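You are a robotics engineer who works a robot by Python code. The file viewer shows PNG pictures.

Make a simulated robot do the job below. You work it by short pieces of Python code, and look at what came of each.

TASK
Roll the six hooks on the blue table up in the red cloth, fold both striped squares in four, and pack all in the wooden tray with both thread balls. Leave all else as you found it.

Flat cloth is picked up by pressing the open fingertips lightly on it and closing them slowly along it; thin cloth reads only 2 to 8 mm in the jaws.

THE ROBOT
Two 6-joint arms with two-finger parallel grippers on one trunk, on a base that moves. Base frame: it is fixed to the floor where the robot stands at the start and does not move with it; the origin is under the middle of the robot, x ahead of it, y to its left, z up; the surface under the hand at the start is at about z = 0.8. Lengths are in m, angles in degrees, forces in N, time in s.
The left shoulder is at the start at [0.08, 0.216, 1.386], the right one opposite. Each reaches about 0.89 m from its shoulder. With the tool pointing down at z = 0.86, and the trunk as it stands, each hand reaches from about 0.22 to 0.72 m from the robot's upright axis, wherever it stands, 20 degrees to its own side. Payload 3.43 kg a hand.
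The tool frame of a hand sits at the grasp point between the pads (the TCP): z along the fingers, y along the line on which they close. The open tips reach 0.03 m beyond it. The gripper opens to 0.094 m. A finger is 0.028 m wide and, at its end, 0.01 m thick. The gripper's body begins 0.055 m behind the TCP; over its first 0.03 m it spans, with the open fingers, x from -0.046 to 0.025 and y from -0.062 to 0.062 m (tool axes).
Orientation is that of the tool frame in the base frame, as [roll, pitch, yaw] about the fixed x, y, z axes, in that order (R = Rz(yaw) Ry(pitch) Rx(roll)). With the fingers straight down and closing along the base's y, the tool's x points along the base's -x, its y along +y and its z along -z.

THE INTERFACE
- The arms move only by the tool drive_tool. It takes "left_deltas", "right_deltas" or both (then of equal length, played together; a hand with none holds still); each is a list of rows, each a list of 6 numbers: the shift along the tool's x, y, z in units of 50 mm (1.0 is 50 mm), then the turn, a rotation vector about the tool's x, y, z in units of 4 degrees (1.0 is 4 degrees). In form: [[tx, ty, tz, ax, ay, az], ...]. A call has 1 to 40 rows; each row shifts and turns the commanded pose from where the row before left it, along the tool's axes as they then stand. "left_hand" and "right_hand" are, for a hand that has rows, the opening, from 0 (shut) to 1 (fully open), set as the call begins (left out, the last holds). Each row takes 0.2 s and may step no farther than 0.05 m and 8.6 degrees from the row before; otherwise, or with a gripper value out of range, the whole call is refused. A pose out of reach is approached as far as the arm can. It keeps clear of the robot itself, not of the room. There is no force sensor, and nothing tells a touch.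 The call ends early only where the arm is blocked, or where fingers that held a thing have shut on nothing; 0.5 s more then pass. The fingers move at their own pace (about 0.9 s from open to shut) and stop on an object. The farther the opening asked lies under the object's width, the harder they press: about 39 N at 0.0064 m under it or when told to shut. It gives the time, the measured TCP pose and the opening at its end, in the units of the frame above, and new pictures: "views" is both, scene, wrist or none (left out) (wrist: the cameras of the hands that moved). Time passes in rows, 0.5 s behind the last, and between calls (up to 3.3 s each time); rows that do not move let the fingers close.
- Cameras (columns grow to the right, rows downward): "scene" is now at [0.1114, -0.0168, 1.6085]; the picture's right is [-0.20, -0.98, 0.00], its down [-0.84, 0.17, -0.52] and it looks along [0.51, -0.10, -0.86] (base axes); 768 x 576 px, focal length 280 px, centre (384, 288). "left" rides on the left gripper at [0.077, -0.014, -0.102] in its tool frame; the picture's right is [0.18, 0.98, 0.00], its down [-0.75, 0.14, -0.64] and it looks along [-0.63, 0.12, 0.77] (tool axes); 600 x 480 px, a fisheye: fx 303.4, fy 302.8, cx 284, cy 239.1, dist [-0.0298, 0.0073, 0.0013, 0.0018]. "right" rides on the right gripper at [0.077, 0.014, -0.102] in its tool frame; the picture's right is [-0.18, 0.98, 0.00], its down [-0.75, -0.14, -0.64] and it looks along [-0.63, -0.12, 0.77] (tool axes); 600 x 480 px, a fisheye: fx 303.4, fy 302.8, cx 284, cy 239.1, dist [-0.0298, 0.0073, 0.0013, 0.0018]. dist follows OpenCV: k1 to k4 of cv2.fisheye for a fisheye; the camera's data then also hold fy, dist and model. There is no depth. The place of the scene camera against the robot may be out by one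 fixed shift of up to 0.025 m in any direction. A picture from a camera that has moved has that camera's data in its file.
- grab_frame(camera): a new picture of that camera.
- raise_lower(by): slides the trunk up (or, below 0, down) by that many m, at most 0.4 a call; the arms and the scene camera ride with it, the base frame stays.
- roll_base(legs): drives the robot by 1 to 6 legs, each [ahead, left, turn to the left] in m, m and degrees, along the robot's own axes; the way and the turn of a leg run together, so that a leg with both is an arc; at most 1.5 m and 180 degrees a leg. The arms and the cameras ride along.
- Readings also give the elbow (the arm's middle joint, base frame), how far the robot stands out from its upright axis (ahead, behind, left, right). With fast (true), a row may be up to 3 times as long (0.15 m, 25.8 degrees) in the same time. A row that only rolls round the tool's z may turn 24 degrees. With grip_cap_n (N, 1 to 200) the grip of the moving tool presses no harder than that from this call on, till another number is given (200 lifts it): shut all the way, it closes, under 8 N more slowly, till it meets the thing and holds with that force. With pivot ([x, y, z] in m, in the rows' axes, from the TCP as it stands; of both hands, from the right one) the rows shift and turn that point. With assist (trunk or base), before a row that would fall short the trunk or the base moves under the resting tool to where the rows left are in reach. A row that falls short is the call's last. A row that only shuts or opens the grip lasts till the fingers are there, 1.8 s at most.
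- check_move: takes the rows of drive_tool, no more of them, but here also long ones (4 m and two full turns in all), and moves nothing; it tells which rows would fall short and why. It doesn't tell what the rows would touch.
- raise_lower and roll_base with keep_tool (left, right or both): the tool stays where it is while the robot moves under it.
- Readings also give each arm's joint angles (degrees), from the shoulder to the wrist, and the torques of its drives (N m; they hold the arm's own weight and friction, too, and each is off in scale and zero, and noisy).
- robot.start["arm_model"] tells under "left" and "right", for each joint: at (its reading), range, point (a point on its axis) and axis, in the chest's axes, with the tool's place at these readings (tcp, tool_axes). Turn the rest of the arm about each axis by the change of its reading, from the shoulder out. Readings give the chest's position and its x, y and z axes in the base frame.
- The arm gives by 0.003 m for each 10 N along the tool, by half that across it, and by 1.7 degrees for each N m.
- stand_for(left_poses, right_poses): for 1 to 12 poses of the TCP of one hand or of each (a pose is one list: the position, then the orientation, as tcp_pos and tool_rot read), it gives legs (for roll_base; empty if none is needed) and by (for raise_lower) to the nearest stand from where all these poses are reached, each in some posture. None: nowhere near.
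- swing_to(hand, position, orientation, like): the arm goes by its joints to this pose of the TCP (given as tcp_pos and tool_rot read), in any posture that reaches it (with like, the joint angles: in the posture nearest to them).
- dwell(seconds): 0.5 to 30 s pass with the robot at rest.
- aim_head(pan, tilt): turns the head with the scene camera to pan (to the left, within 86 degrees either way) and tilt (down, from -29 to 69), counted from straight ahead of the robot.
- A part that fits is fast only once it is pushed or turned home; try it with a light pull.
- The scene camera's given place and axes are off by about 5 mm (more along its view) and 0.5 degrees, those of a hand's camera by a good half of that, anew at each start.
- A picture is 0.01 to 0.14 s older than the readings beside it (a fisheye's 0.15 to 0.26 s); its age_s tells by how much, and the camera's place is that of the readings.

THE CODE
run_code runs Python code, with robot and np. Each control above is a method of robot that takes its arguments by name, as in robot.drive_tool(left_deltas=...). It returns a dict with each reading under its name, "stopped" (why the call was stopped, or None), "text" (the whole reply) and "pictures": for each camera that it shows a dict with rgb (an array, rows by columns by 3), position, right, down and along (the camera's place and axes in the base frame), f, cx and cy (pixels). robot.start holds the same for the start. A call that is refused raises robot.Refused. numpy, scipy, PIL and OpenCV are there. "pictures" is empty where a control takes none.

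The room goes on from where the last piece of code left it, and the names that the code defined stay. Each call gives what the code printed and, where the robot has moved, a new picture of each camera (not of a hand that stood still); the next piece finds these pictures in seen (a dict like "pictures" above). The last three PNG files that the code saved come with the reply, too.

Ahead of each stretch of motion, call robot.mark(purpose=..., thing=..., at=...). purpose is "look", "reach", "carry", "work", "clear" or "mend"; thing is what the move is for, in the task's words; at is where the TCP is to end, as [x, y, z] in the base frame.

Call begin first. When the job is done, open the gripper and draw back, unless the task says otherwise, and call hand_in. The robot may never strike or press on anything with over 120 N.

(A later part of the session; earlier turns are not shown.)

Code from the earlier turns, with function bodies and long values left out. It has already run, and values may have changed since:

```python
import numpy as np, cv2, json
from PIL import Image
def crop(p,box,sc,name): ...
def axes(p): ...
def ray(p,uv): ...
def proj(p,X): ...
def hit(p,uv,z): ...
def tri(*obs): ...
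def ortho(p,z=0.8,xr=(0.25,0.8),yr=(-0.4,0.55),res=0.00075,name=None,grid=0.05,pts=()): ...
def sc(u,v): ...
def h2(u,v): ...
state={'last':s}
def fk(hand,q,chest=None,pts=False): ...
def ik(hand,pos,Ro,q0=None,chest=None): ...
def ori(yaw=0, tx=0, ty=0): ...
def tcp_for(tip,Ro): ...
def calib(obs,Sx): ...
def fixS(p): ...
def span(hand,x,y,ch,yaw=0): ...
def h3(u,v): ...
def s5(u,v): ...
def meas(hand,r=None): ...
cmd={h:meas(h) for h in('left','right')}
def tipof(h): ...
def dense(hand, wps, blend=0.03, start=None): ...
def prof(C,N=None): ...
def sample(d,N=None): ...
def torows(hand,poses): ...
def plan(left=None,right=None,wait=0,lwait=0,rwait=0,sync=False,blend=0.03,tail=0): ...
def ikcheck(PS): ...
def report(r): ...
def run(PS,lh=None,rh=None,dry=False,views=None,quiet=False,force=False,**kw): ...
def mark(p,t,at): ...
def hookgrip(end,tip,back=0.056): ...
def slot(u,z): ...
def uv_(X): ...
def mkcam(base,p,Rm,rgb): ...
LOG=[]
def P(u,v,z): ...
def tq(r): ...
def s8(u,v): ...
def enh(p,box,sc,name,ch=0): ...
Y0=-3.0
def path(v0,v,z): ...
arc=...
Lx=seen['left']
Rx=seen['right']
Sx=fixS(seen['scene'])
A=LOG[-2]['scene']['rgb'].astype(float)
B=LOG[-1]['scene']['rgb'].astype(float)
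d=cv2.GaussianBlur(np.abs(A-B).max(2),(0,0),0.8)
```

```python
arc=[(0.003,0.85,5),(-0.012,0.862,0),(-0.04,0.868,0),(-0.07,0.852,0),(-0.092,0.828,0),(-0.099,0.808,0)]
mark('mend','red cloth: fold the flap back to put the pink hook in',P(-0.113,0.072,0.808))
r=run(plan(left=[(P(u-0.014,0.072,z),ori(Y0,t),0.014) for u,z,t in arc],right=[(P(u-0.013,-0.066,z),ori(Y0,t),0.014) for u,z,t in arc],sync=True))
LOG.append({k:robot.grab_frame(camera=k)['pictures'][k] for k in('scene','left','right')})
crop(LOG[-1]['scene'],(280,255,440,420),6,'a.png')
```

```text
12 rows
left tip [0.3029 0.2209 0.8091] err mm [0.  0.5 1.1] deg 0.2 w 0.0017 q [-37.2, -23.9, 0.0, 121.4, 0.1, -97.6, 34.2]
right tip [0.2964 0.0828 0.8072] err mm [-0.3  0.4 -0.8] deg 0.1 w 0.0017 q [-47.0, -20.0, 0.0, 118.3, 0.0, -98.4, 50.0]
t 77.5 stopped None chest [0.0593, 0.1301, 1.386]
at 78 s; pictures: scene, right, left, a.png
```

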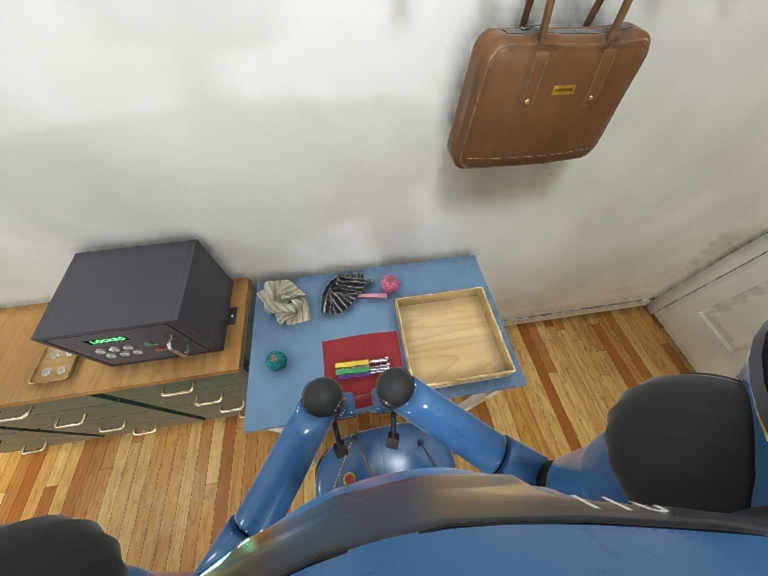

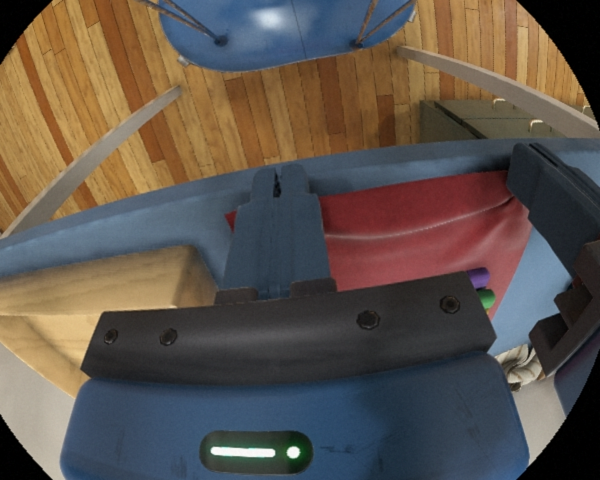

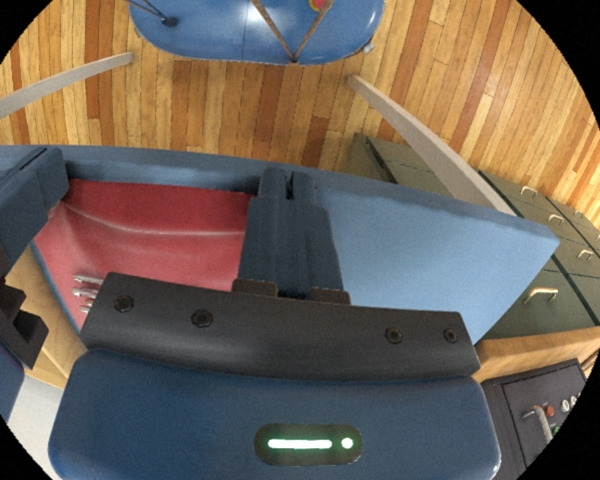

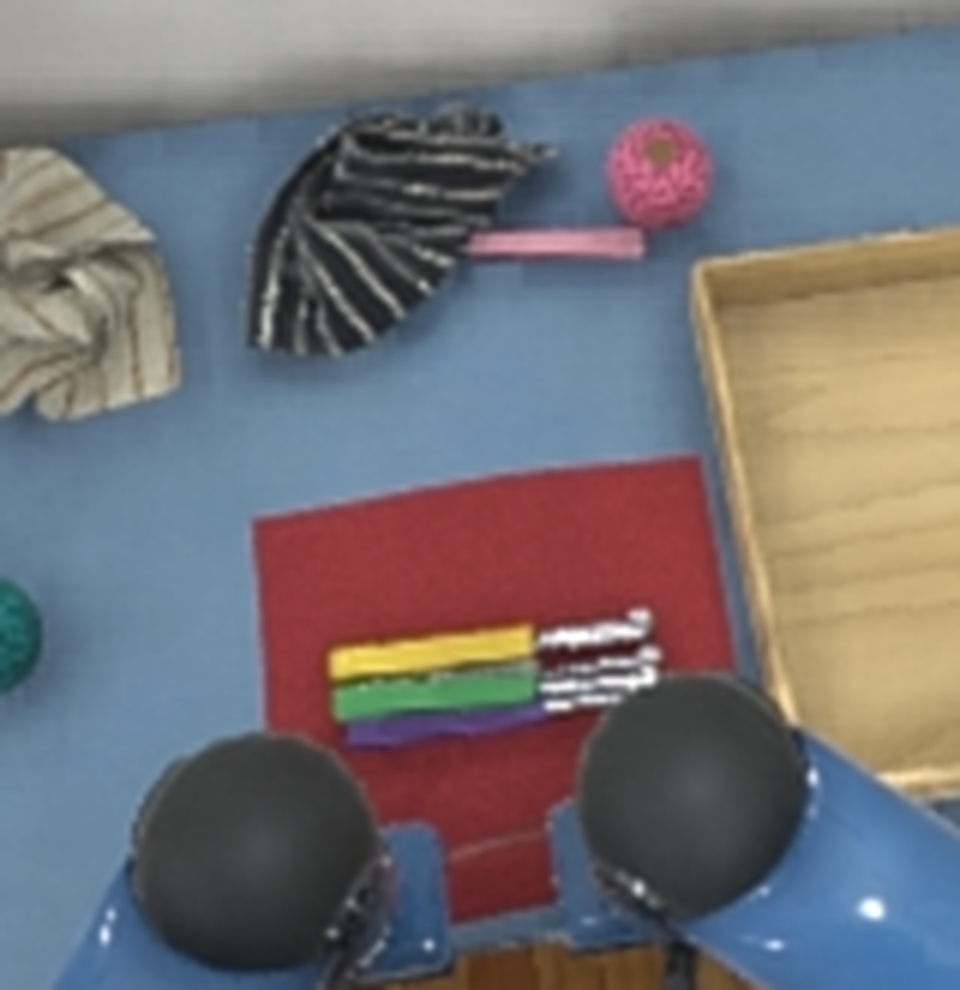

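```python
Sx=fixS(LOG[-1]['scene'])
def s6(u,v): return (280+u/6-.42,255+v/6-.42)
print('yellow',[uv_(hit(Sx,s6(*uv),0.824)) for uv in[(331,664),(533,640)]],'green',[uv_(hit(Sx,s6(*uv),0.824)) for uv in[(335,705),(537,686)]],'purple near side',[uv_(hit(Sx,s6(*uv),0.805)) for uv in[(350,746),(543,720)]])
pe=hit(Sx,s6(643,244),0.808);pn=hit(Sx,s6(470,245),0.808);print(pe,pn)
pe=pe[:2]+[0.002,0];pn=pn[:2]+[0.002,0];d=(pn-pe)/np.linalg.norm(pn-pe)
gp=pe+d*0.056;yp=np.degrees(np.arctan2(d[1],d[0]));print(gp,yp)
tl=tipof('left');tr=tipof('right')
mark('mend','red cloth: lay the flap down',[tl[0],tl[1],0.803])
run(plan(left=[([tl[0],tl[1],0.803],None)],right=[([tr[0],tr[1],0.804],None)]),quiet=True)
mark('mend','pink hook: pick it up again',[*gp,0.85])
r=run(plan(left=[([tl[0],tl[1],0.84],None,0.02),([0.32,0.335,0.86],None)],right=[([tr[0],tr[1]+0.005,0.86],None,0.025),([0.50,0.085,0.875],ori(45)),([*gp,0.872],ori(yp)),([*gp,0.85],None)],wait=3),lh=0.018,rh=0.03)
```

```text
yellow [array([0.0102, 0.0782, 0.824 ]), array([ 0.0072, -0.0169,  0.824 ])] green [array([-0.0092,  0.0775,  0.824 ]), array([-0.0146, -0.0161,  0.824 ])] purple near side [array([-0.0239,  0.0742,  0.805 ]), array([-0.0257, -0.0167,  0.805 ])]
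[0.6271 0.0277 0.808 ] [0.6457 0.1209 0.808 ]
[0.64   0.0826] 78.68546395977032
17 rows
left tip [0.3207 0.3358 0.8604] err mm [0.8 0.8 0.4] deg 0.2 w 0.0176 q [-3.1, -27.4, 0.0, 132.7, 0.0, -105.5, 0.0]
right tip [0.6402 0.083  0.8489] err mm [ 0.3  0.5 -1.1] deg 0.3 w 0.0297 q [-18.7, 29.4, 0.0, 66.5, -0.1, -96.1, -60.1]
t 82.7 stopped None chest [0.0593, 0.13, 1.386]
at 83 s; pictures: scene, right, left
```

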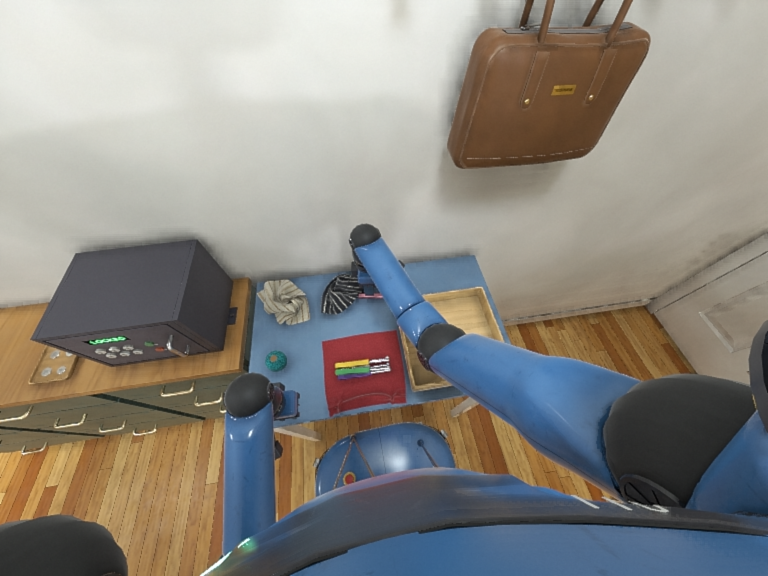

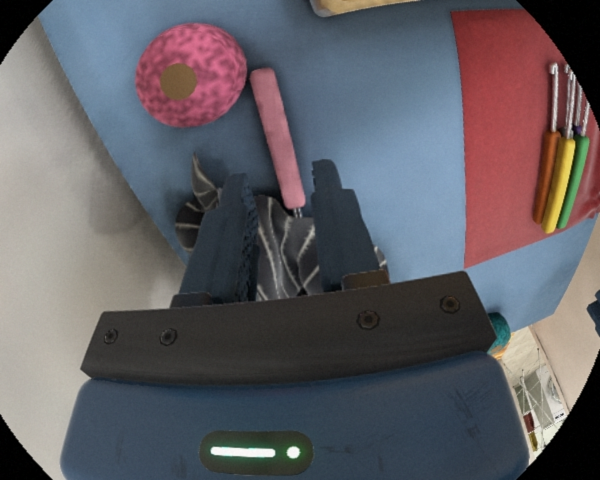

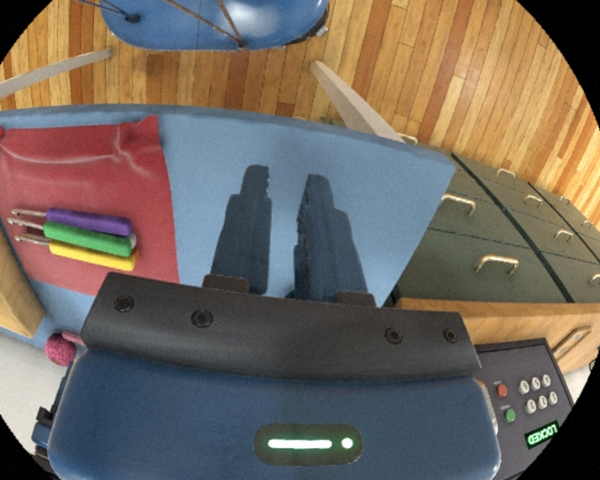

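```python
LOG.append(dict(seen));Lx=seen['left'];Rx=seen['right'];Sx=fixS(seen['scene'])
crop(Lx,(0,100,200,300),5,'a.png');crop(Rx,(480,40,600,250),5,'b.png')
print('pink',hit(Rx,(262,70),0.808),hit(Rx,(296,207),0.808))
ortho(Sx,z=0.803,name='c.png',xr=(0.27,0.56),yr=(-0.02,0.3),res=0.0004)
```

```text
pink [0.6302 0.0269 0.808 ] [0.646 0.121 0.808]
at 83 s; pictures: a.png, b.png, c.png
```

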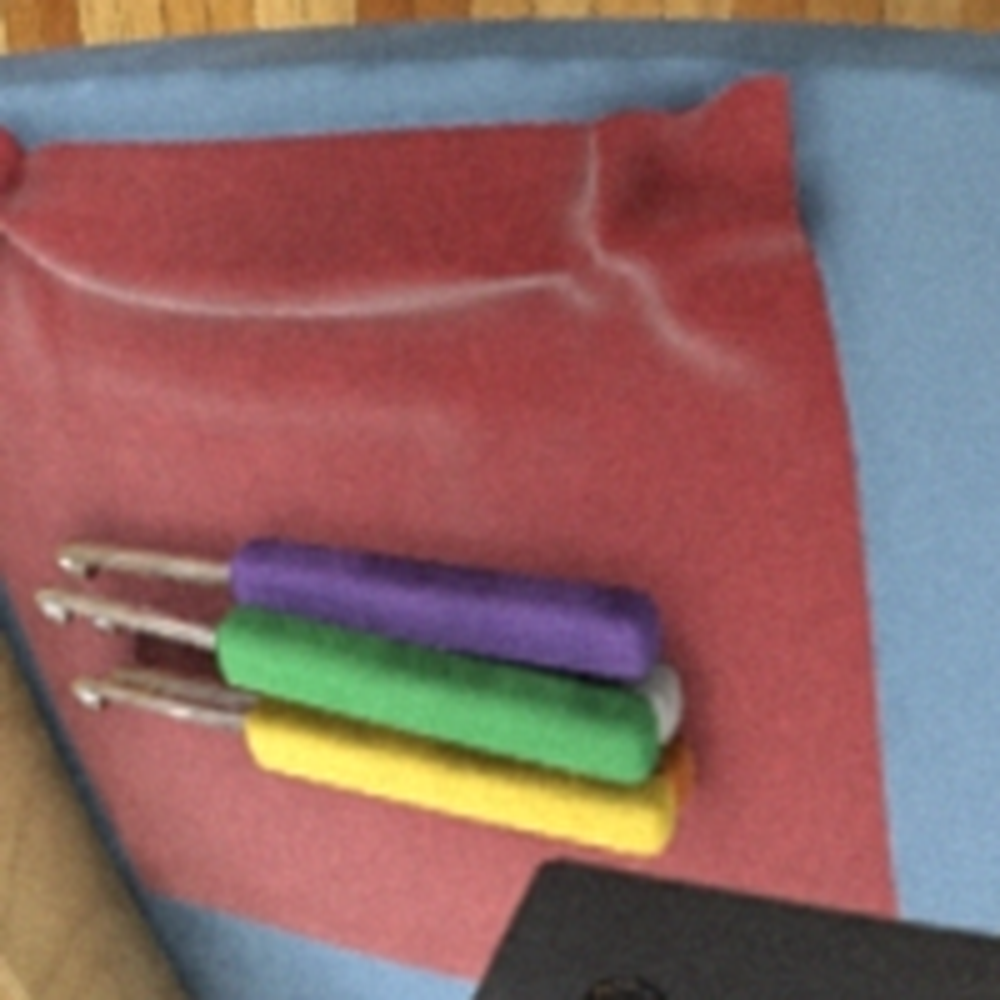

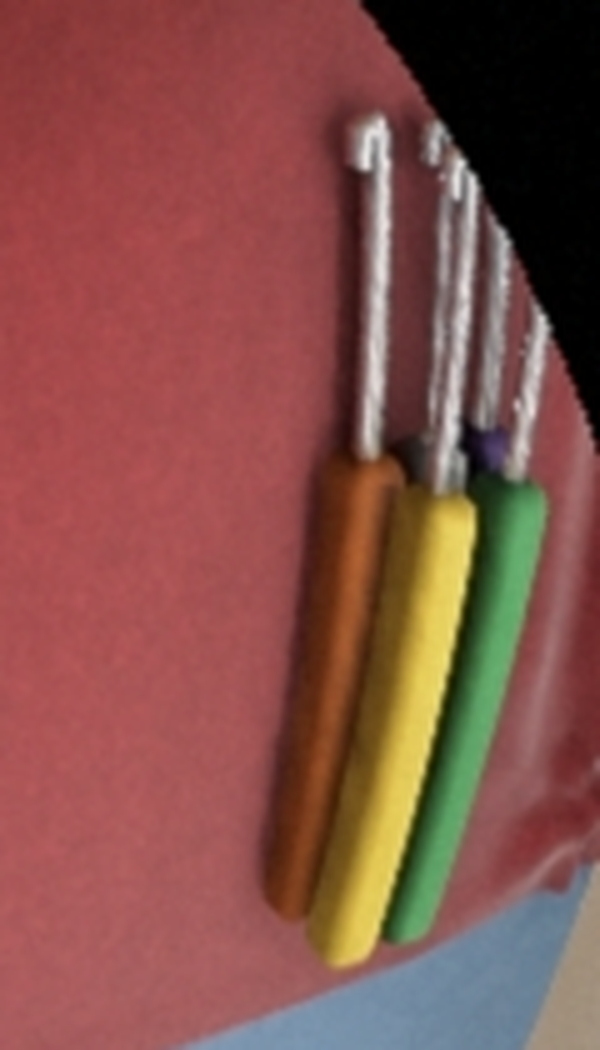

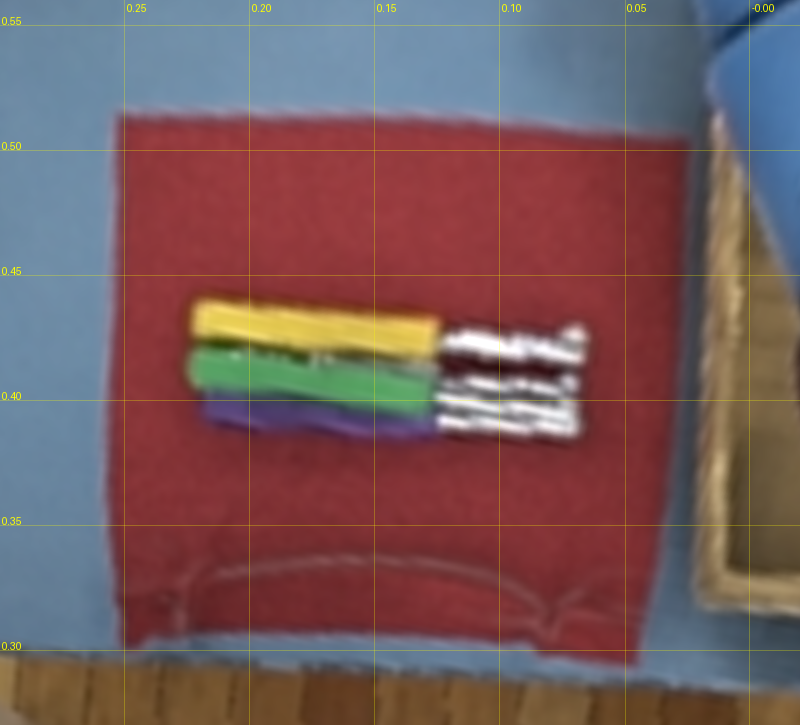

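```python
fl=lambda u,v:(u/5-.4,100+v/5-.4);fr=lambda u,v:(480+u/5-.4,40+v/5-.4)
for n,a,b in[('purple',(232,573),(485,430)),('green',(217,640),(515,480)),('yellow',(250,720),(443,493))]:
    X,e=tri((Lx,fl(*a)),(Rx,fr(*b)));print(n,uv_(X),np.round(e,4))
X,e=tri((Lx,fl(148,890)),(Rx,(452,12)));print('far right corner',uv_(X),np.round(e,4))
for n,a,b in[('green end',(640,748),(408,938)),('yellow end',(655,820),(343,958))]:
    X,e=tri((Lx,fl(*a)),(Rx,fr(*b)));print(n,uv_(X),np.round(e,4))
```

```text
purple [-0.0171 -0.0231  0.8095] [0.0008 0.0008]
green [-0.0114 -0.0203  0.8222] [0.0006 0.0006]
yellow [ 0.0087 -0.0201  0.8217] [0.0004 0.0004]
far right corner [ 0.1025 -0.1141  0.8033] [0.0008 0.0008]
green end [-0.0064  0.0747  0.8244] [0.0003 0.0003]
yellow end [0.0121 0.0742 0.8234] [0.0001 0.0001]
at 83 s; pictures: none, as the robot has not moved
```

```python
gp=np.array([0.6393,0.0816]);yp=80.5
mark('mend','pink hook: pick it up again',[*gp,0.808])
run(plan(right=[([*gp,0.808],ori(yp),0.018)]),quiet=True)
mark('mend','pink hook: back onto the red cloth',[0.58,0.075,0.878])
r=run(plan(right=[([gp[0],gp[1],0.813],None,0.01),([gp[0]-0.006,gp[1]-0.018,0.822],None,0.012),([gp[0]-0.02,gp[1]-0.022,0.872],None,0.02),([0.57,0.075,0.878],ori(70),0.03)],wait=5,blend=0.01),rh=0,grip_cap_n=30)
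```

```text
13 rows
left tip [0.321  0.3358 0.8603] err mm [1.1 0.8 0.3] deg 0.2 w 0.0176 q [-3.1, -27.3, 0.0, 132.7, 0.0, -105.5, 0.0]
right tip [0.5699 0.0753 0.8776] err mm [ 0.   0.3 -0.4] deg 0.2 w 0.014 q [-20.5, 17.8, 0.0, 89.7, -0.1, -107.7, -49.6]
t 87.6 stopped None chest [0.0596, 0.13, 1.386]
at 88 s; pictures: scene, right
```

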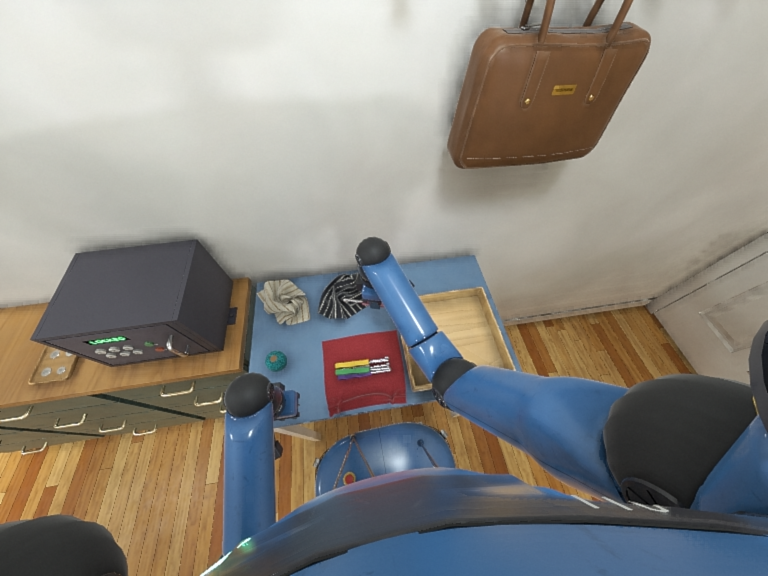

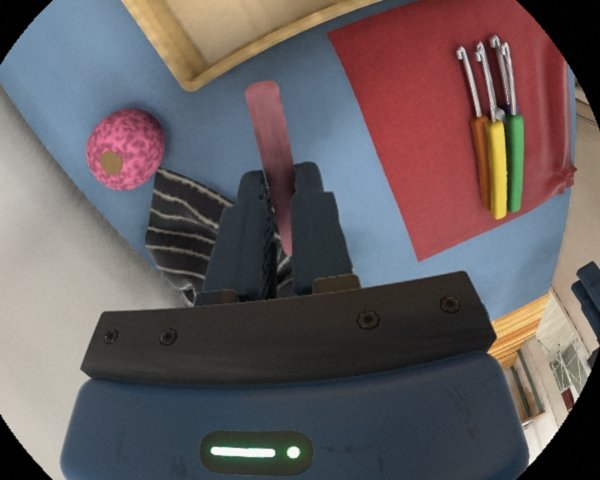

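```python
crop(seen['scene'],(300,240,420,340),6,'a.png')
mark('mend','pink hook: back onto the red cloth',slot(-0.027,0.831))
r=run(plan(right=[([0.48,0.12,0.878],ori(-10)),(slot(-0.028,0.87),ori(-85)),(slot(-0.028,0.85),ori(-93)),(slot(-0.028,0.831),None,0.012)]))
```

```text
23 rows
left tip [0.3207 0.3359 0.8603] err mm [0.8 0.9 0.3] deg 0.2 w 0.0176 q [-3.1, -27.4, 0.0, 132.7, 0.0, -105.5, 0.0]
right tip [0.3848 0.1648 0.8295] err mm [-0.2  0.5 -1.5] deg 0.4 w 0.014 q [-45.6, -0.3, 0.0, 104.4, 0.0, -104.4, 138.4]
t 92.7 stopped None chest [0.0593, 0.1301, 1.386]
at 93 s; pictures: scene, right, a.png
```

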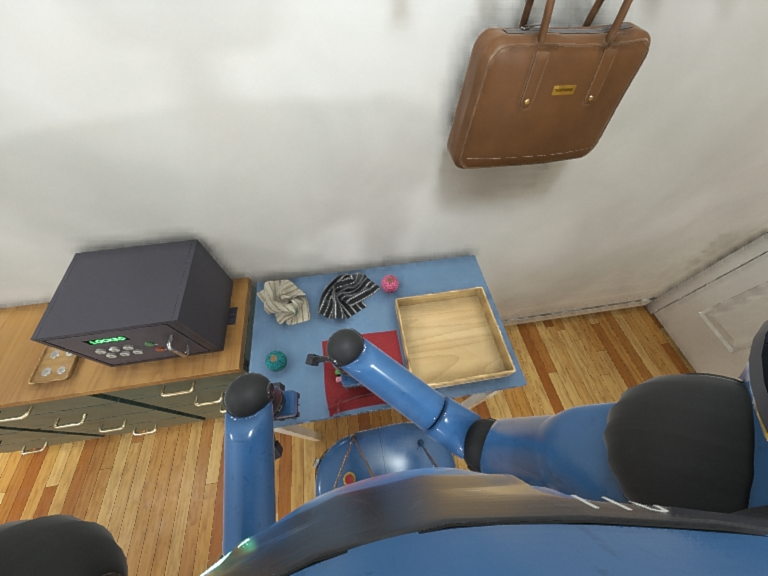

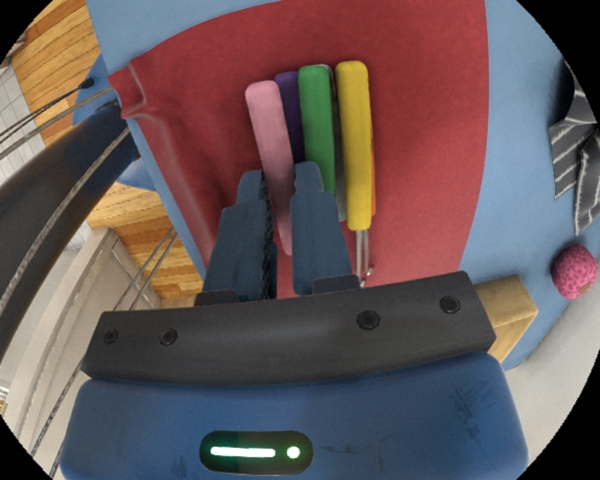

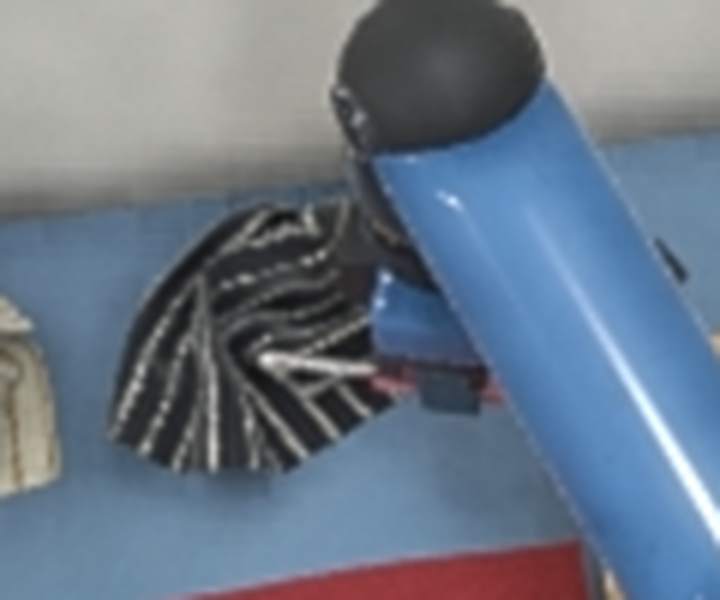

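```python
LOG.append(dict(seen))
mark('mend','pink hook: back onto the red cloth',slot(-0.016,0.8305))
r=run(plan(right=[(slot(-0.0158,0.8305),None,0.003)]))
```

```text
6 rows
left tip [0.3208 0.3359 0.8603] err mm [0.9 0.9 0.3] deg 0.2 w 0.0176 q [-3.1, -27.4, 0.0, 132.7, 0.0, -105.5, 0.0]
right tip [0.397  0.1639 0.8292] err mm [-0.2  0.3 -1.3] deg 0.4 w 0.014 q [-44.1, 0.9, 0.0, 102.9, 0.0, -104.2, 136.9]
t 94.1 stopped None chest [0.0594, 0.1302, 1.386]
at 94 s; pictures: scene, right
```

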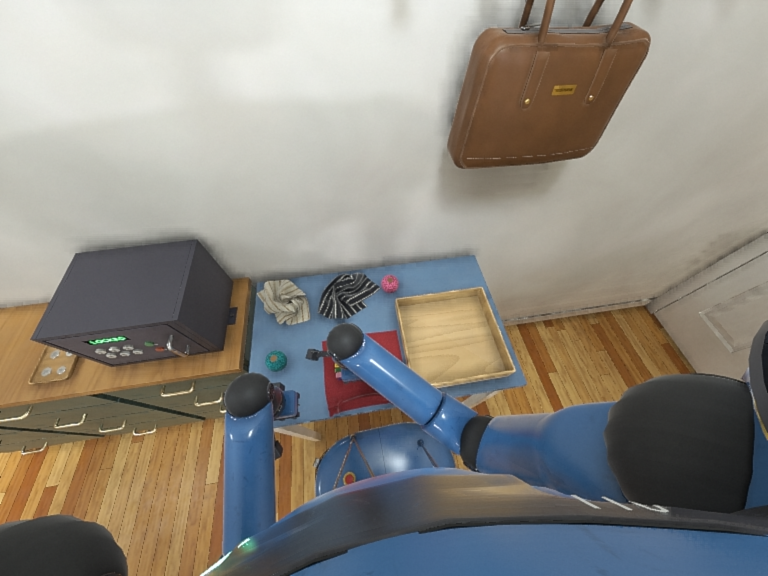

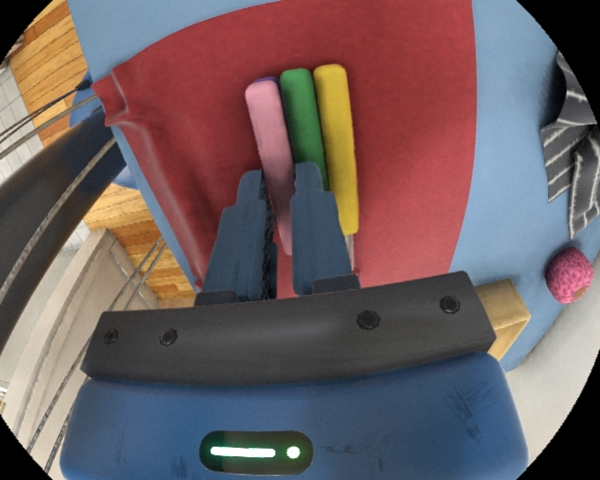

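```python
LOG.append(dict(seen));Rx=seen['right']
print('far edge',[uv_(hit(Rx,uv,0.801)) for uv in[(472,5),(476,100),(470,190),(452,268)]])
def G(g,Ro,c): return np.array(g,float)-c*Ro[:,0]     # tip centre for a fingertip corner at g (c=-0.014 front, +0.014 rear)
def WP(g,Ro,c,v=0.04): return (G(g,Ro,c),Ro,v)
tr=tipof('right')
mark('clear','pink hook',[tr[0],tr[1],0.86])
run(plan(right=[([tr[0],tr[1],0.862],None,0.02)],wait=4),rh=0.0185,quiet=True)
Ro=ori(Y0,32)
mark('reach','far edge of the red cloth',P(0.096,0.078,0.812))
PS=plan(right=[(P(0.03,-0.06,0.872),ori(-45,0)),WP(P(0.096,-0.075,0.845),ori(Y0,18),-.014),WP(P(0.096,-0.075,0.812),Ro,-.014,0.02)],
        left=[([0.42,0.275,0.868],None),WP(P(0.094,0.085,0.845),ori(Y0,15),-.014),WP(P(0.094,0.078,0.812),Ro,-.014,0.02)],lwait=6)
run(PS,dry=True)
```

```text
far edge [array([0.1036, 0.1108, 0.801 ]), array([0.1058, 0.052 , 0.801 ]), array([ 0.1095, -0.0137,  0.801 ]), array([ 0.1096, -0.0928,  0.801 ])]
IK short left 10 [0.4625 0.249  0.888 ] 2.5 [ -15.    2.    0.  107.    2. -115.   13.]
IK short left 11 [0.4945 0.2292 0.8784] 7.9 [ -16.   10.    0.   94.    4. -115.   15.]
IK short left 12 [0.5079 0.2208 0.8661] 12.7 [ -16.   16.    0.   81.    6. -115.   15.]
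IK short left 13 [0.5121 0.2176 0.8521] 13.6 [ -15.   22.    0.   67.    8. -115.   14.]
IK short left 14 [0.514  0.2161 0.8449] 10.9 [ -15.   26.    0.   59.    9. -115.   14.]
IK short right 9 [0.4724 0.0704 0.8891] 2.8 [ -22.    7.    0.  100.    6. -115.   46.]
IK short right 10 [0.4819 0.0678 0.8848] 7.1 [ -21.    9.    0.   96.    7. -115.   38.]
IK short right 11 [0.4898 0.066  0.8803] 11.0 [ -20.   12.    0.   91.    7. -115.   30.]
IK short right 12 [0.4992 0.064  0.8718] 14.2 [ -19.   15.    0.   83.    8. -115.   24.]
IK short right 13 [0.5058 0.0632 0.8541] 13.5 [ -18.   22.    0.   68.   10. -115.   23.]
IK short right 14 [0.5079 0.0632 0.8449] 9.7 [ -17.   25.    0.   60.   10. -115.   22.]
15 rows left hand would fall short: row 12, 13, 14, 15 (row 12: joint 5 at its end (1 is at the shoulder); short by 0.038 m and 7.0 degrees; the last pose is in reach with the trunk moved by 0.1 m; with assist the robot looks for a place from which the rows are in reach)
right hand would fall short: row 11, 12, 13, 14 (row 11: joint 5 at its end (1 is at the shoulder); short by 0.01 m and 8.0 degrees; the last pose is in reach with the trunk moved by 0.05 m; with assist the robot looks for a place from which the rows are in reach)
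at 97 s; pictures: scene, right
```

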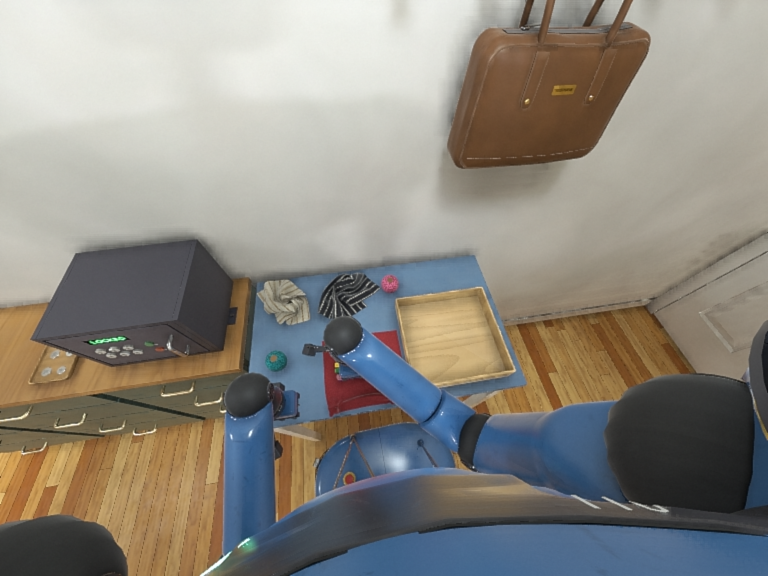

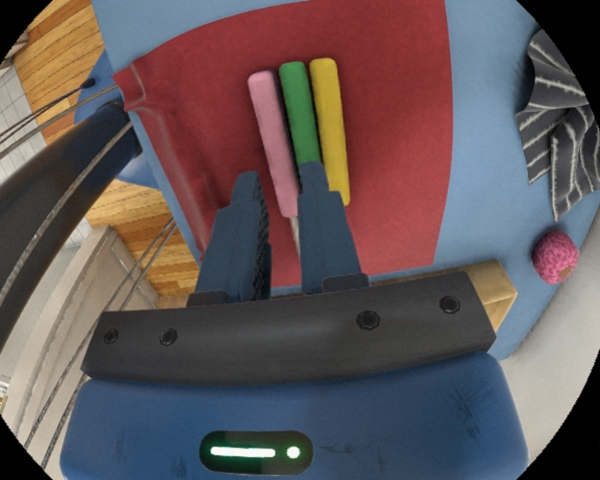

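```python
for dz in(0.05,0.08,0.11):
  ch=[0.0594,0.13,1.386+dz];print(dz)
  for u,z in((0.096,0.801),(0.07,0.846),(0.02,0.866),(-0.011,0.845),(-0.10,0.801),(0.015,0.845)):
    o=[]
    for h,v in(('left',0.078),('right',-0.075)):
        ok=[]
        for tx in range(-60,61,5):
            Ro=ori(Y0,tx);q,e=ik(h,tcp_for(G(P(u,v,z),Ro,-.014),Ro),Ro,q0=[-20,0,0,100,0,-100,20],chest=ch)
            if e<.5:ok.append(tx)
        o.append((min(ok),max(ok)))
    print('  ',u,z,o)
```

```text
0.05
   0.096 0.801 [(-60, 35), (-60, 35)]
   0.07 0.846 [(-60, 50), (-60, 50)]
   0.02 0.866 [(-60, 15), (-60, 15)]
   -0.011 0.845 [(-60, 20), (-60, 20)]
   -0.1 0.801 [(-60, 30), (-60, 35)]
   0.015 0.845 [(-60, 60), (-60, 60)]
0.08
   0.096 0.801 [(-60, 30), (-60, 30)]
   0.07 0.846 [(-60, 45), (-60, 45)]
   0.02 0.866 [(-60, 20), (-60, 25)]
   -0.011 0.845 [(-60, 25), (-60, 30)]
   -0.1 0.801 [(-60, 45), (-60, 60)]
   0.015 0.845 [(-60, 55), (-60, 55)]
0.11
   0.096 0.801 [(-60, 25), (-60, 25)]
   0.07 0.846 [(-60, 40), (-60, 40)]
   0.02 0.866 [(-60, 50), (-60, 50)]
   -0.011 0.845 [(-60, 50), (-60, 50)]
   -0.1 0.801 [(-60, 55), (-60, 55)]
   0.015 0.845 [(-60, 45), (-60, 45)]
at 97 s; pictures: none, as the robot has not moved
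```

```python
mark('reach','far edge of the red cloth',P(0.096,0.078,0.812))
r=robot.raise_lower(by=0.07,keep_tool='both');state['last']=r;report(r)
for h in cmd:
    if np.linalg.norm(meas(h)[0]-cmd[h][0])>0.003: cmd[h]=meas(h)
Ro=ori(Y0,27)
PS=plan(right=[(P(0.03,-0.06,0.872),ori(-45,0)),WP(P(0.099,-0.075,0.845),ori(Y0,18),-.014),WP(P(0.099,-0.075,0.812),Ro,-.014,0.02)],
        left=[([0.42,0.275,0.868],None),WP(P(0.095,0.085,0.845),ori(Y0,15),-.014),WP(P(0.095,0.078,0.812),Ro,-.014,0.02)],lwait=6)
r=run(PS,lh=0.018,rh=0.018)
```

```text
left tip [0.3217 0.3358 0.8601] err mm [1.8 0.8 0.1] deg 0.1 w 0.0176 q [-3.1, -27.7, 0.0, 120.4, 0.0, -92.9, 0.0]
right tip [0.3975 0.1639 0.8609] err mm [ 0.3  0.3 -1.1] deg 0.4 w 0.0188 q [-44.1, 0.6, 0.0, 96.6, 0.0, -97.5, 136.9]
t 98.2 stopped None chest [0.0594, 0.1301, 1.4551]
15 rows
left tip [0.4991 0.2164 0.8191] err mm [0.5 0.3 0.7] deg 0.1 w 0.0176 q [-15.5, 24.8, 0.0, 51.1, 7.1, -102.0, 12.2]
right tip [0.4937 0.0637 0.8187] err mm [-0.7  0.6  0.3] deg 0.1 w 0.0188 q [-17.9, 24.9, 0.0, 50.9, 8.2, -101.5, 20.8]
t 101.8 stopped None chest [0.0588, 0.1299, 1.4551]
at 102 s; pictures: scene, right, left
```

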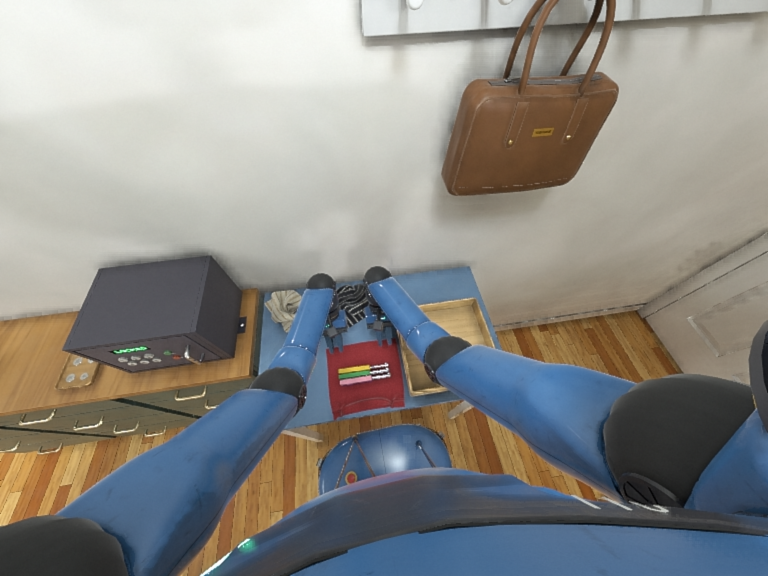

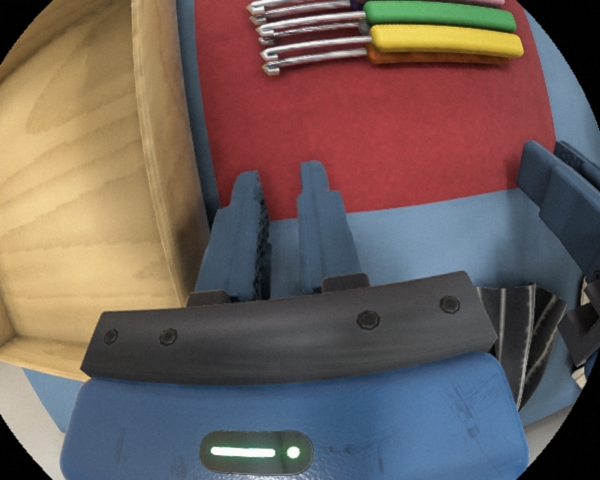

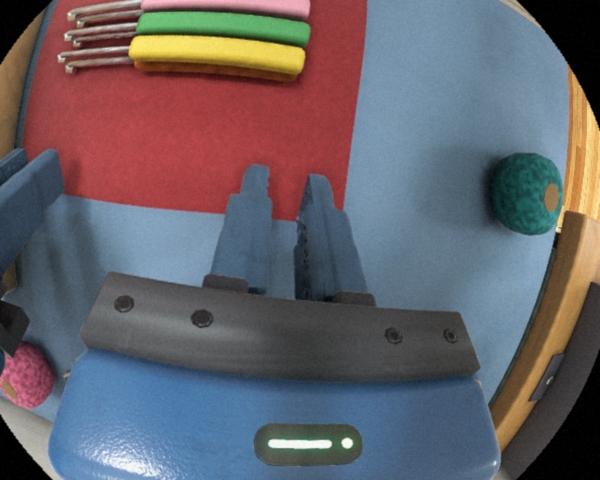

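```python
LOG.append(dict(seen));Lx=seen['left'];Rx=seen['right']
eL=uv_(hit(Lx,(283,220),0.801));eR=uv_(hit(Rx,(284,219),0.801));print(eL,eR)
print('yellow',[uv_(hit(Lx,uv,0.821)) for uv in[(131,50),(303,62)]],[uv_(hit(Rx,uv,0.821)) for uv in[(372,39),(522,46)]],'orange foot',uv_(hit(Lx,(220,76),0.803)),uv_(hit(Rx,(440,63),0.803)))
Ro=ori(Y0,27);gL=eL[0]-0.0075;gR=eR[0]-0.007
mark('work','red cloth: pinch the far edge',P(gL,0.078,0.80))
r=run(plan(left=[WP(P(gL,0.078,0.7985),Ro,-.014,0.008)],right=[WP(P(gR,-0.075,0.7988),Ro,-.014,0.008)],sync=True));tq(r)
```

```text
[0.1008 0.0824 0.801 ] [ 0.1024 -0.079   0.801 ]
yellow [array([ 0.0151, -0.0183,  0.821 ]), array([0.0142, 0.0768, 0.821 ])] [array([ 0.0108, -0.0157,  0.821 ]), array([0.0101, 0.0855, 0.821 ])] orange foot [0.0235 0.0329 0.803 ] [0.02  0.029 0.803]
3 rows
left tip [0.498  0.2168 0.8075] err mm [1.1 0.6 2.6] deg 0.1 w 0.0176 q [-15.5, 25.8, 0.0, 47.1, 7.0, -99.1, 11.9]
right tip [0.4916 0.0645 0.8079] err mm [0.6 1.2 2.8] deg 0.2 w 0.0157 q [-18.0, 25.5, 0.0, 47.7, 8.3, -98.9, 20.5]
t 103.0 stopped None chest [0.058, 0.1302, 1.4552]
torques [-0.12, 15.75, 0.35, 7.77, -0.04, 0.0, 0.01] [-1.24, 7.33, 1.19, 2.41, -0.04, 0.37, -0.04]
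at 103 s; pictures: scene, right, left
```

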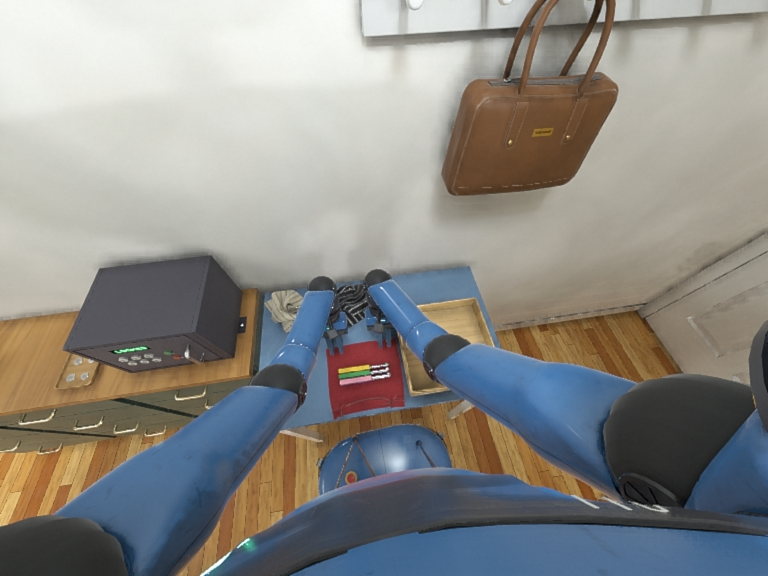

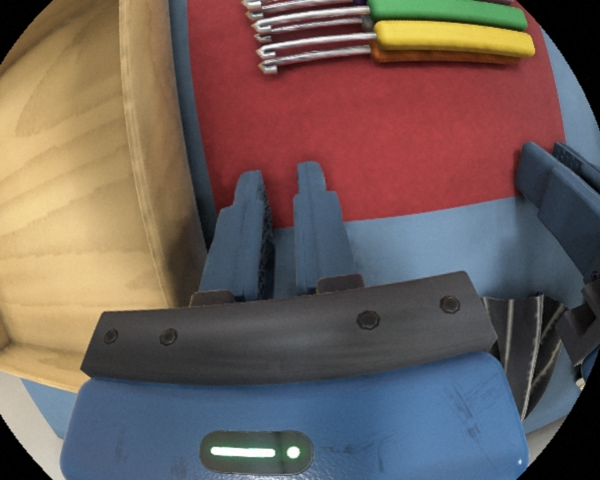

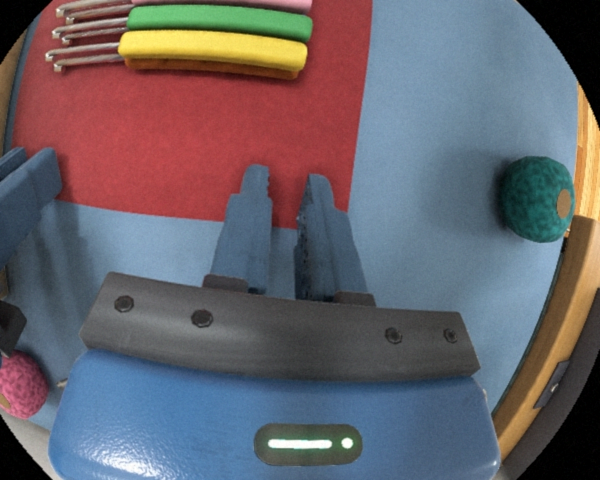

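```python
r=run(plan(left=[WP(P(gL,0.073,0.7987),Ro,-.014,0.0025)],right=[WP(P(gR,-0.0705,0.799),Ro,-.014,0.0025)],sync=True,tail=3),lh=0,rh=0,grip_cap_n=15);tq(r)
```

```text
7 rows
left tip [0.4977 0.2119 0.8073] err mm [1.1 0.7 2.2] deg 0.1 w 0.0 q [-16.0, 26.1, 0.0, 46.7, 7.2, -98.8, 12.4]
right tip [0.4915 0.0681 0.8077] err mm [0.3 0.5 2.4] deg 0.5 w 0.0 q [-18.7, 25.9, 0.0, 47.1, 8.0, -98.6, 21.2]
t 109.4 stopped None chest [0.0579, 0.1298, 1.4551]
torques [-0.5, 16.52, 0.39, 7.36, 0.22, 0.05, -0.01] [-2.16, 6.87, 0.61, 2.79, 0.51, 0.46, -0.02]
at 109 s; pictures: scene, right, left
```

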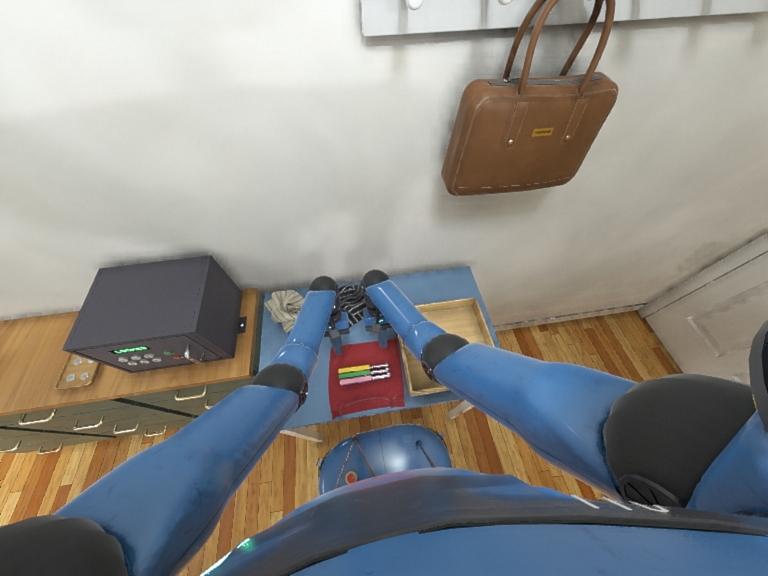

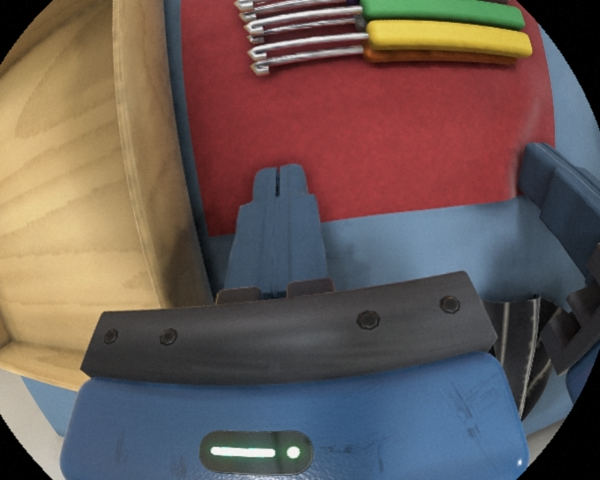

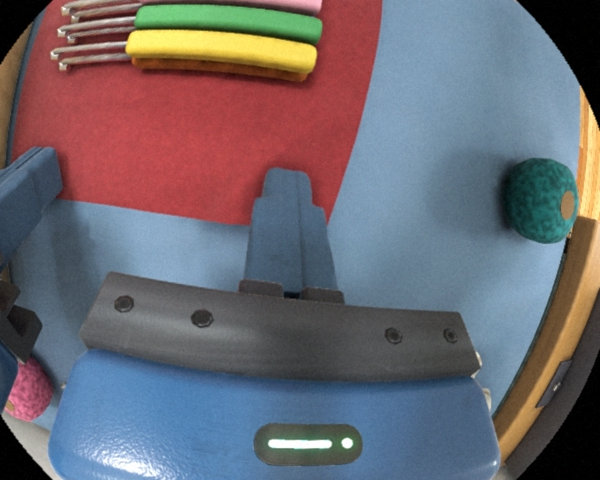

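```python
Ro=ori(Y0,0);gL=eL[0]-0.011;gR=eR[0]-0.0105
mark('mend','red cloth: pinch the far edge',P(gL+0.014,0.076,0.80))
r=run(plan(left=[WP(P(0.094,0.074,0.815),ori(Y0,20),-.014,0.012),WP(P(gL,0.076,0.815),Ro,.014,0.02),WP(P(gL,0.076,0.808),Ro,.014,0.01)],
           right=[WP(P(0.095,-0.072,0.815),ori(Y0,20),-.014,0.012),WP(P(gR,-0.075,0.815),Ro,.014,0.02),WP(P(gR,-0.075,0.808),Ro,.014,0.01)],sync=True,blend=0.005),lh=0.021,rh=0.021)
```

```text
6 rows
left tip [0.5207 0.2131 0.8085] err mm [1.  0.3 0.5] deg 0.2 w 0.021 q [-19.1, 8.3, 0.0, 77.9, 0.2, -86.1, 16.0]
right tip [0.5139 0.0628 0.8074] err mm [ 0.1  1.  -0.6] deg 0.3 w 0.021 q [-21.8, 8.2, 0.0, 77.8, -0.3, -86.0, 24.9]
t 111.1 stopped None chest [0.06, 0.1302, 1.4551]
at 111 s; pictures: scene, right, left
```

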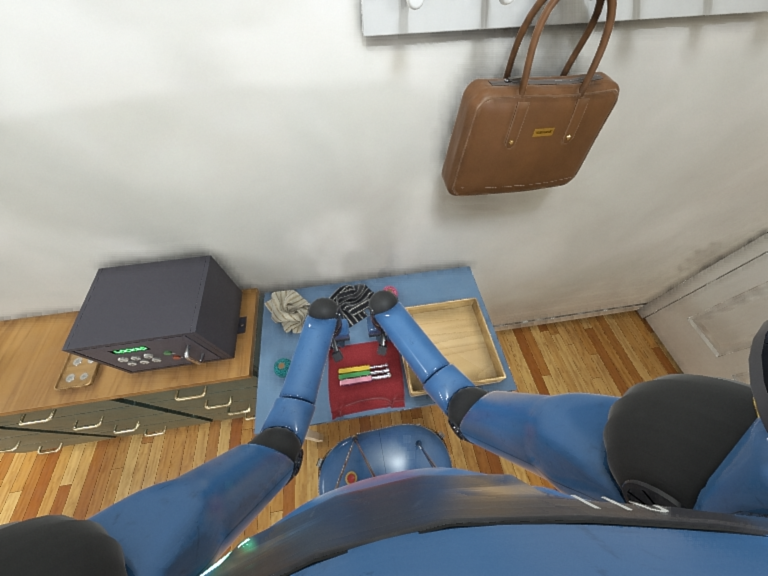

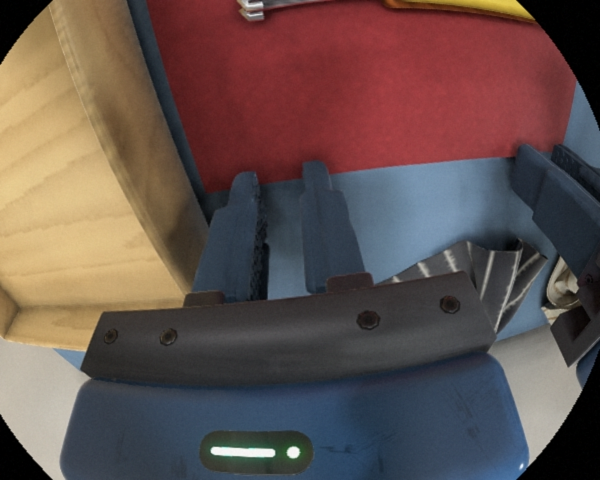

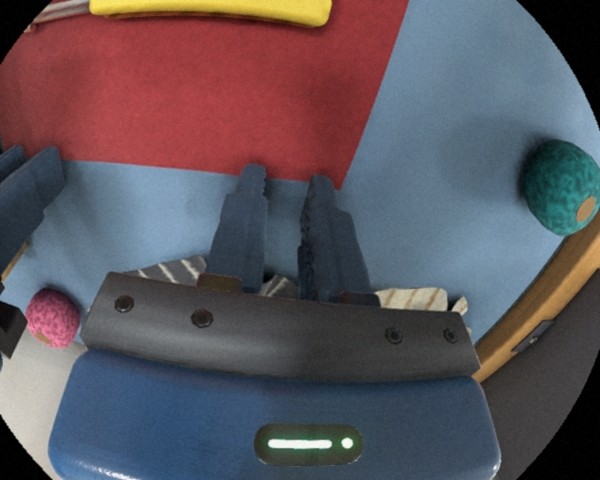

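```python
LOG.append(dict(seen));Lx=seen['left'];Rx=seen['right']
eL=uv_(hit(Lx,(286,180),0.801));eR=uv_(hit(Rx,(281,181),0.801));print(eL,eR)
gL=eL[0]-0.012;gR=eR[0]-0.0115
mark('work','red cloth: pinch the far edge',P(gL+0.014,0.076,0.80))
r=run(plan(left=[WP(P(gL,0.077,0.7987),Ro,.014,0.008)],right=[WP(P(gR,-0.076,0.7995),Ro,.014,0.008)],sync=True));tq(r)
r=run(plan(left=[WP(P(gL,0.070,0.7987),Ro,.014,0.003)],right=[WP(P(gR,-0.069,0.7995),Ro,.014,0.003)],sync=True,tail=3),lh=0,rh=0,grip_cap_n=15);tq(r)
```

```text
[0.1027 0.0772 0.801 ] [ 0.1037 -0.0753  0.801 ]
3 rows
left tip [0.5213 0.2139 0.8011] err mm [0.7 0.1 2.4] deg 0.2 w 0.021 q [-18.9, 8.8, 0.0, 75.8, 0.2, -84.5, 15.8]
right tip [0.514  0.0617 0.8015] err mm [-0.   0.8  2. ] deg 0.2 w 0.021 q [-21.5, 8.6, 0.0, 76.1, -0.2, -84.7, 24.6]
t 112.1 stopped None chest [0.0581, 0.1302, 1.4553]
torques [-0.49, 12.4, 0.37, 7.92, -0.04, 0.17, 0.07] [-0.53, 5.16, 1.0, 3.8, -0.13, 0.07, -0.11]
7 rows
left tip [0.5216 0.2063 0.801 ] err mm [ 1.5 -0.7  2.3] deg 0.3 w 0.0017 q [-20.0, 9.5, 0.0, 74.8, 0.0, -84.7, 17.0]
right tip [0.5147 0.0688 0.8015] err mm [0.2 0.9 2. ] deg 0.2 w 0.0017 q [-22.4, 9.0, 0.0, 75.6, -0.1, -84.5, 25.5]
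t 113.6 stopped None chest [0.0583, 0.1298, 1.4551]
torques [0.21, 12.83, 0.42, 8.21, -0.05, 0.14, 0.0] [-1.5, 5.81, 0.63, 3.22, 0.08, 0.27, -0.01]
at 114 s; pictures: scene, right, left
```

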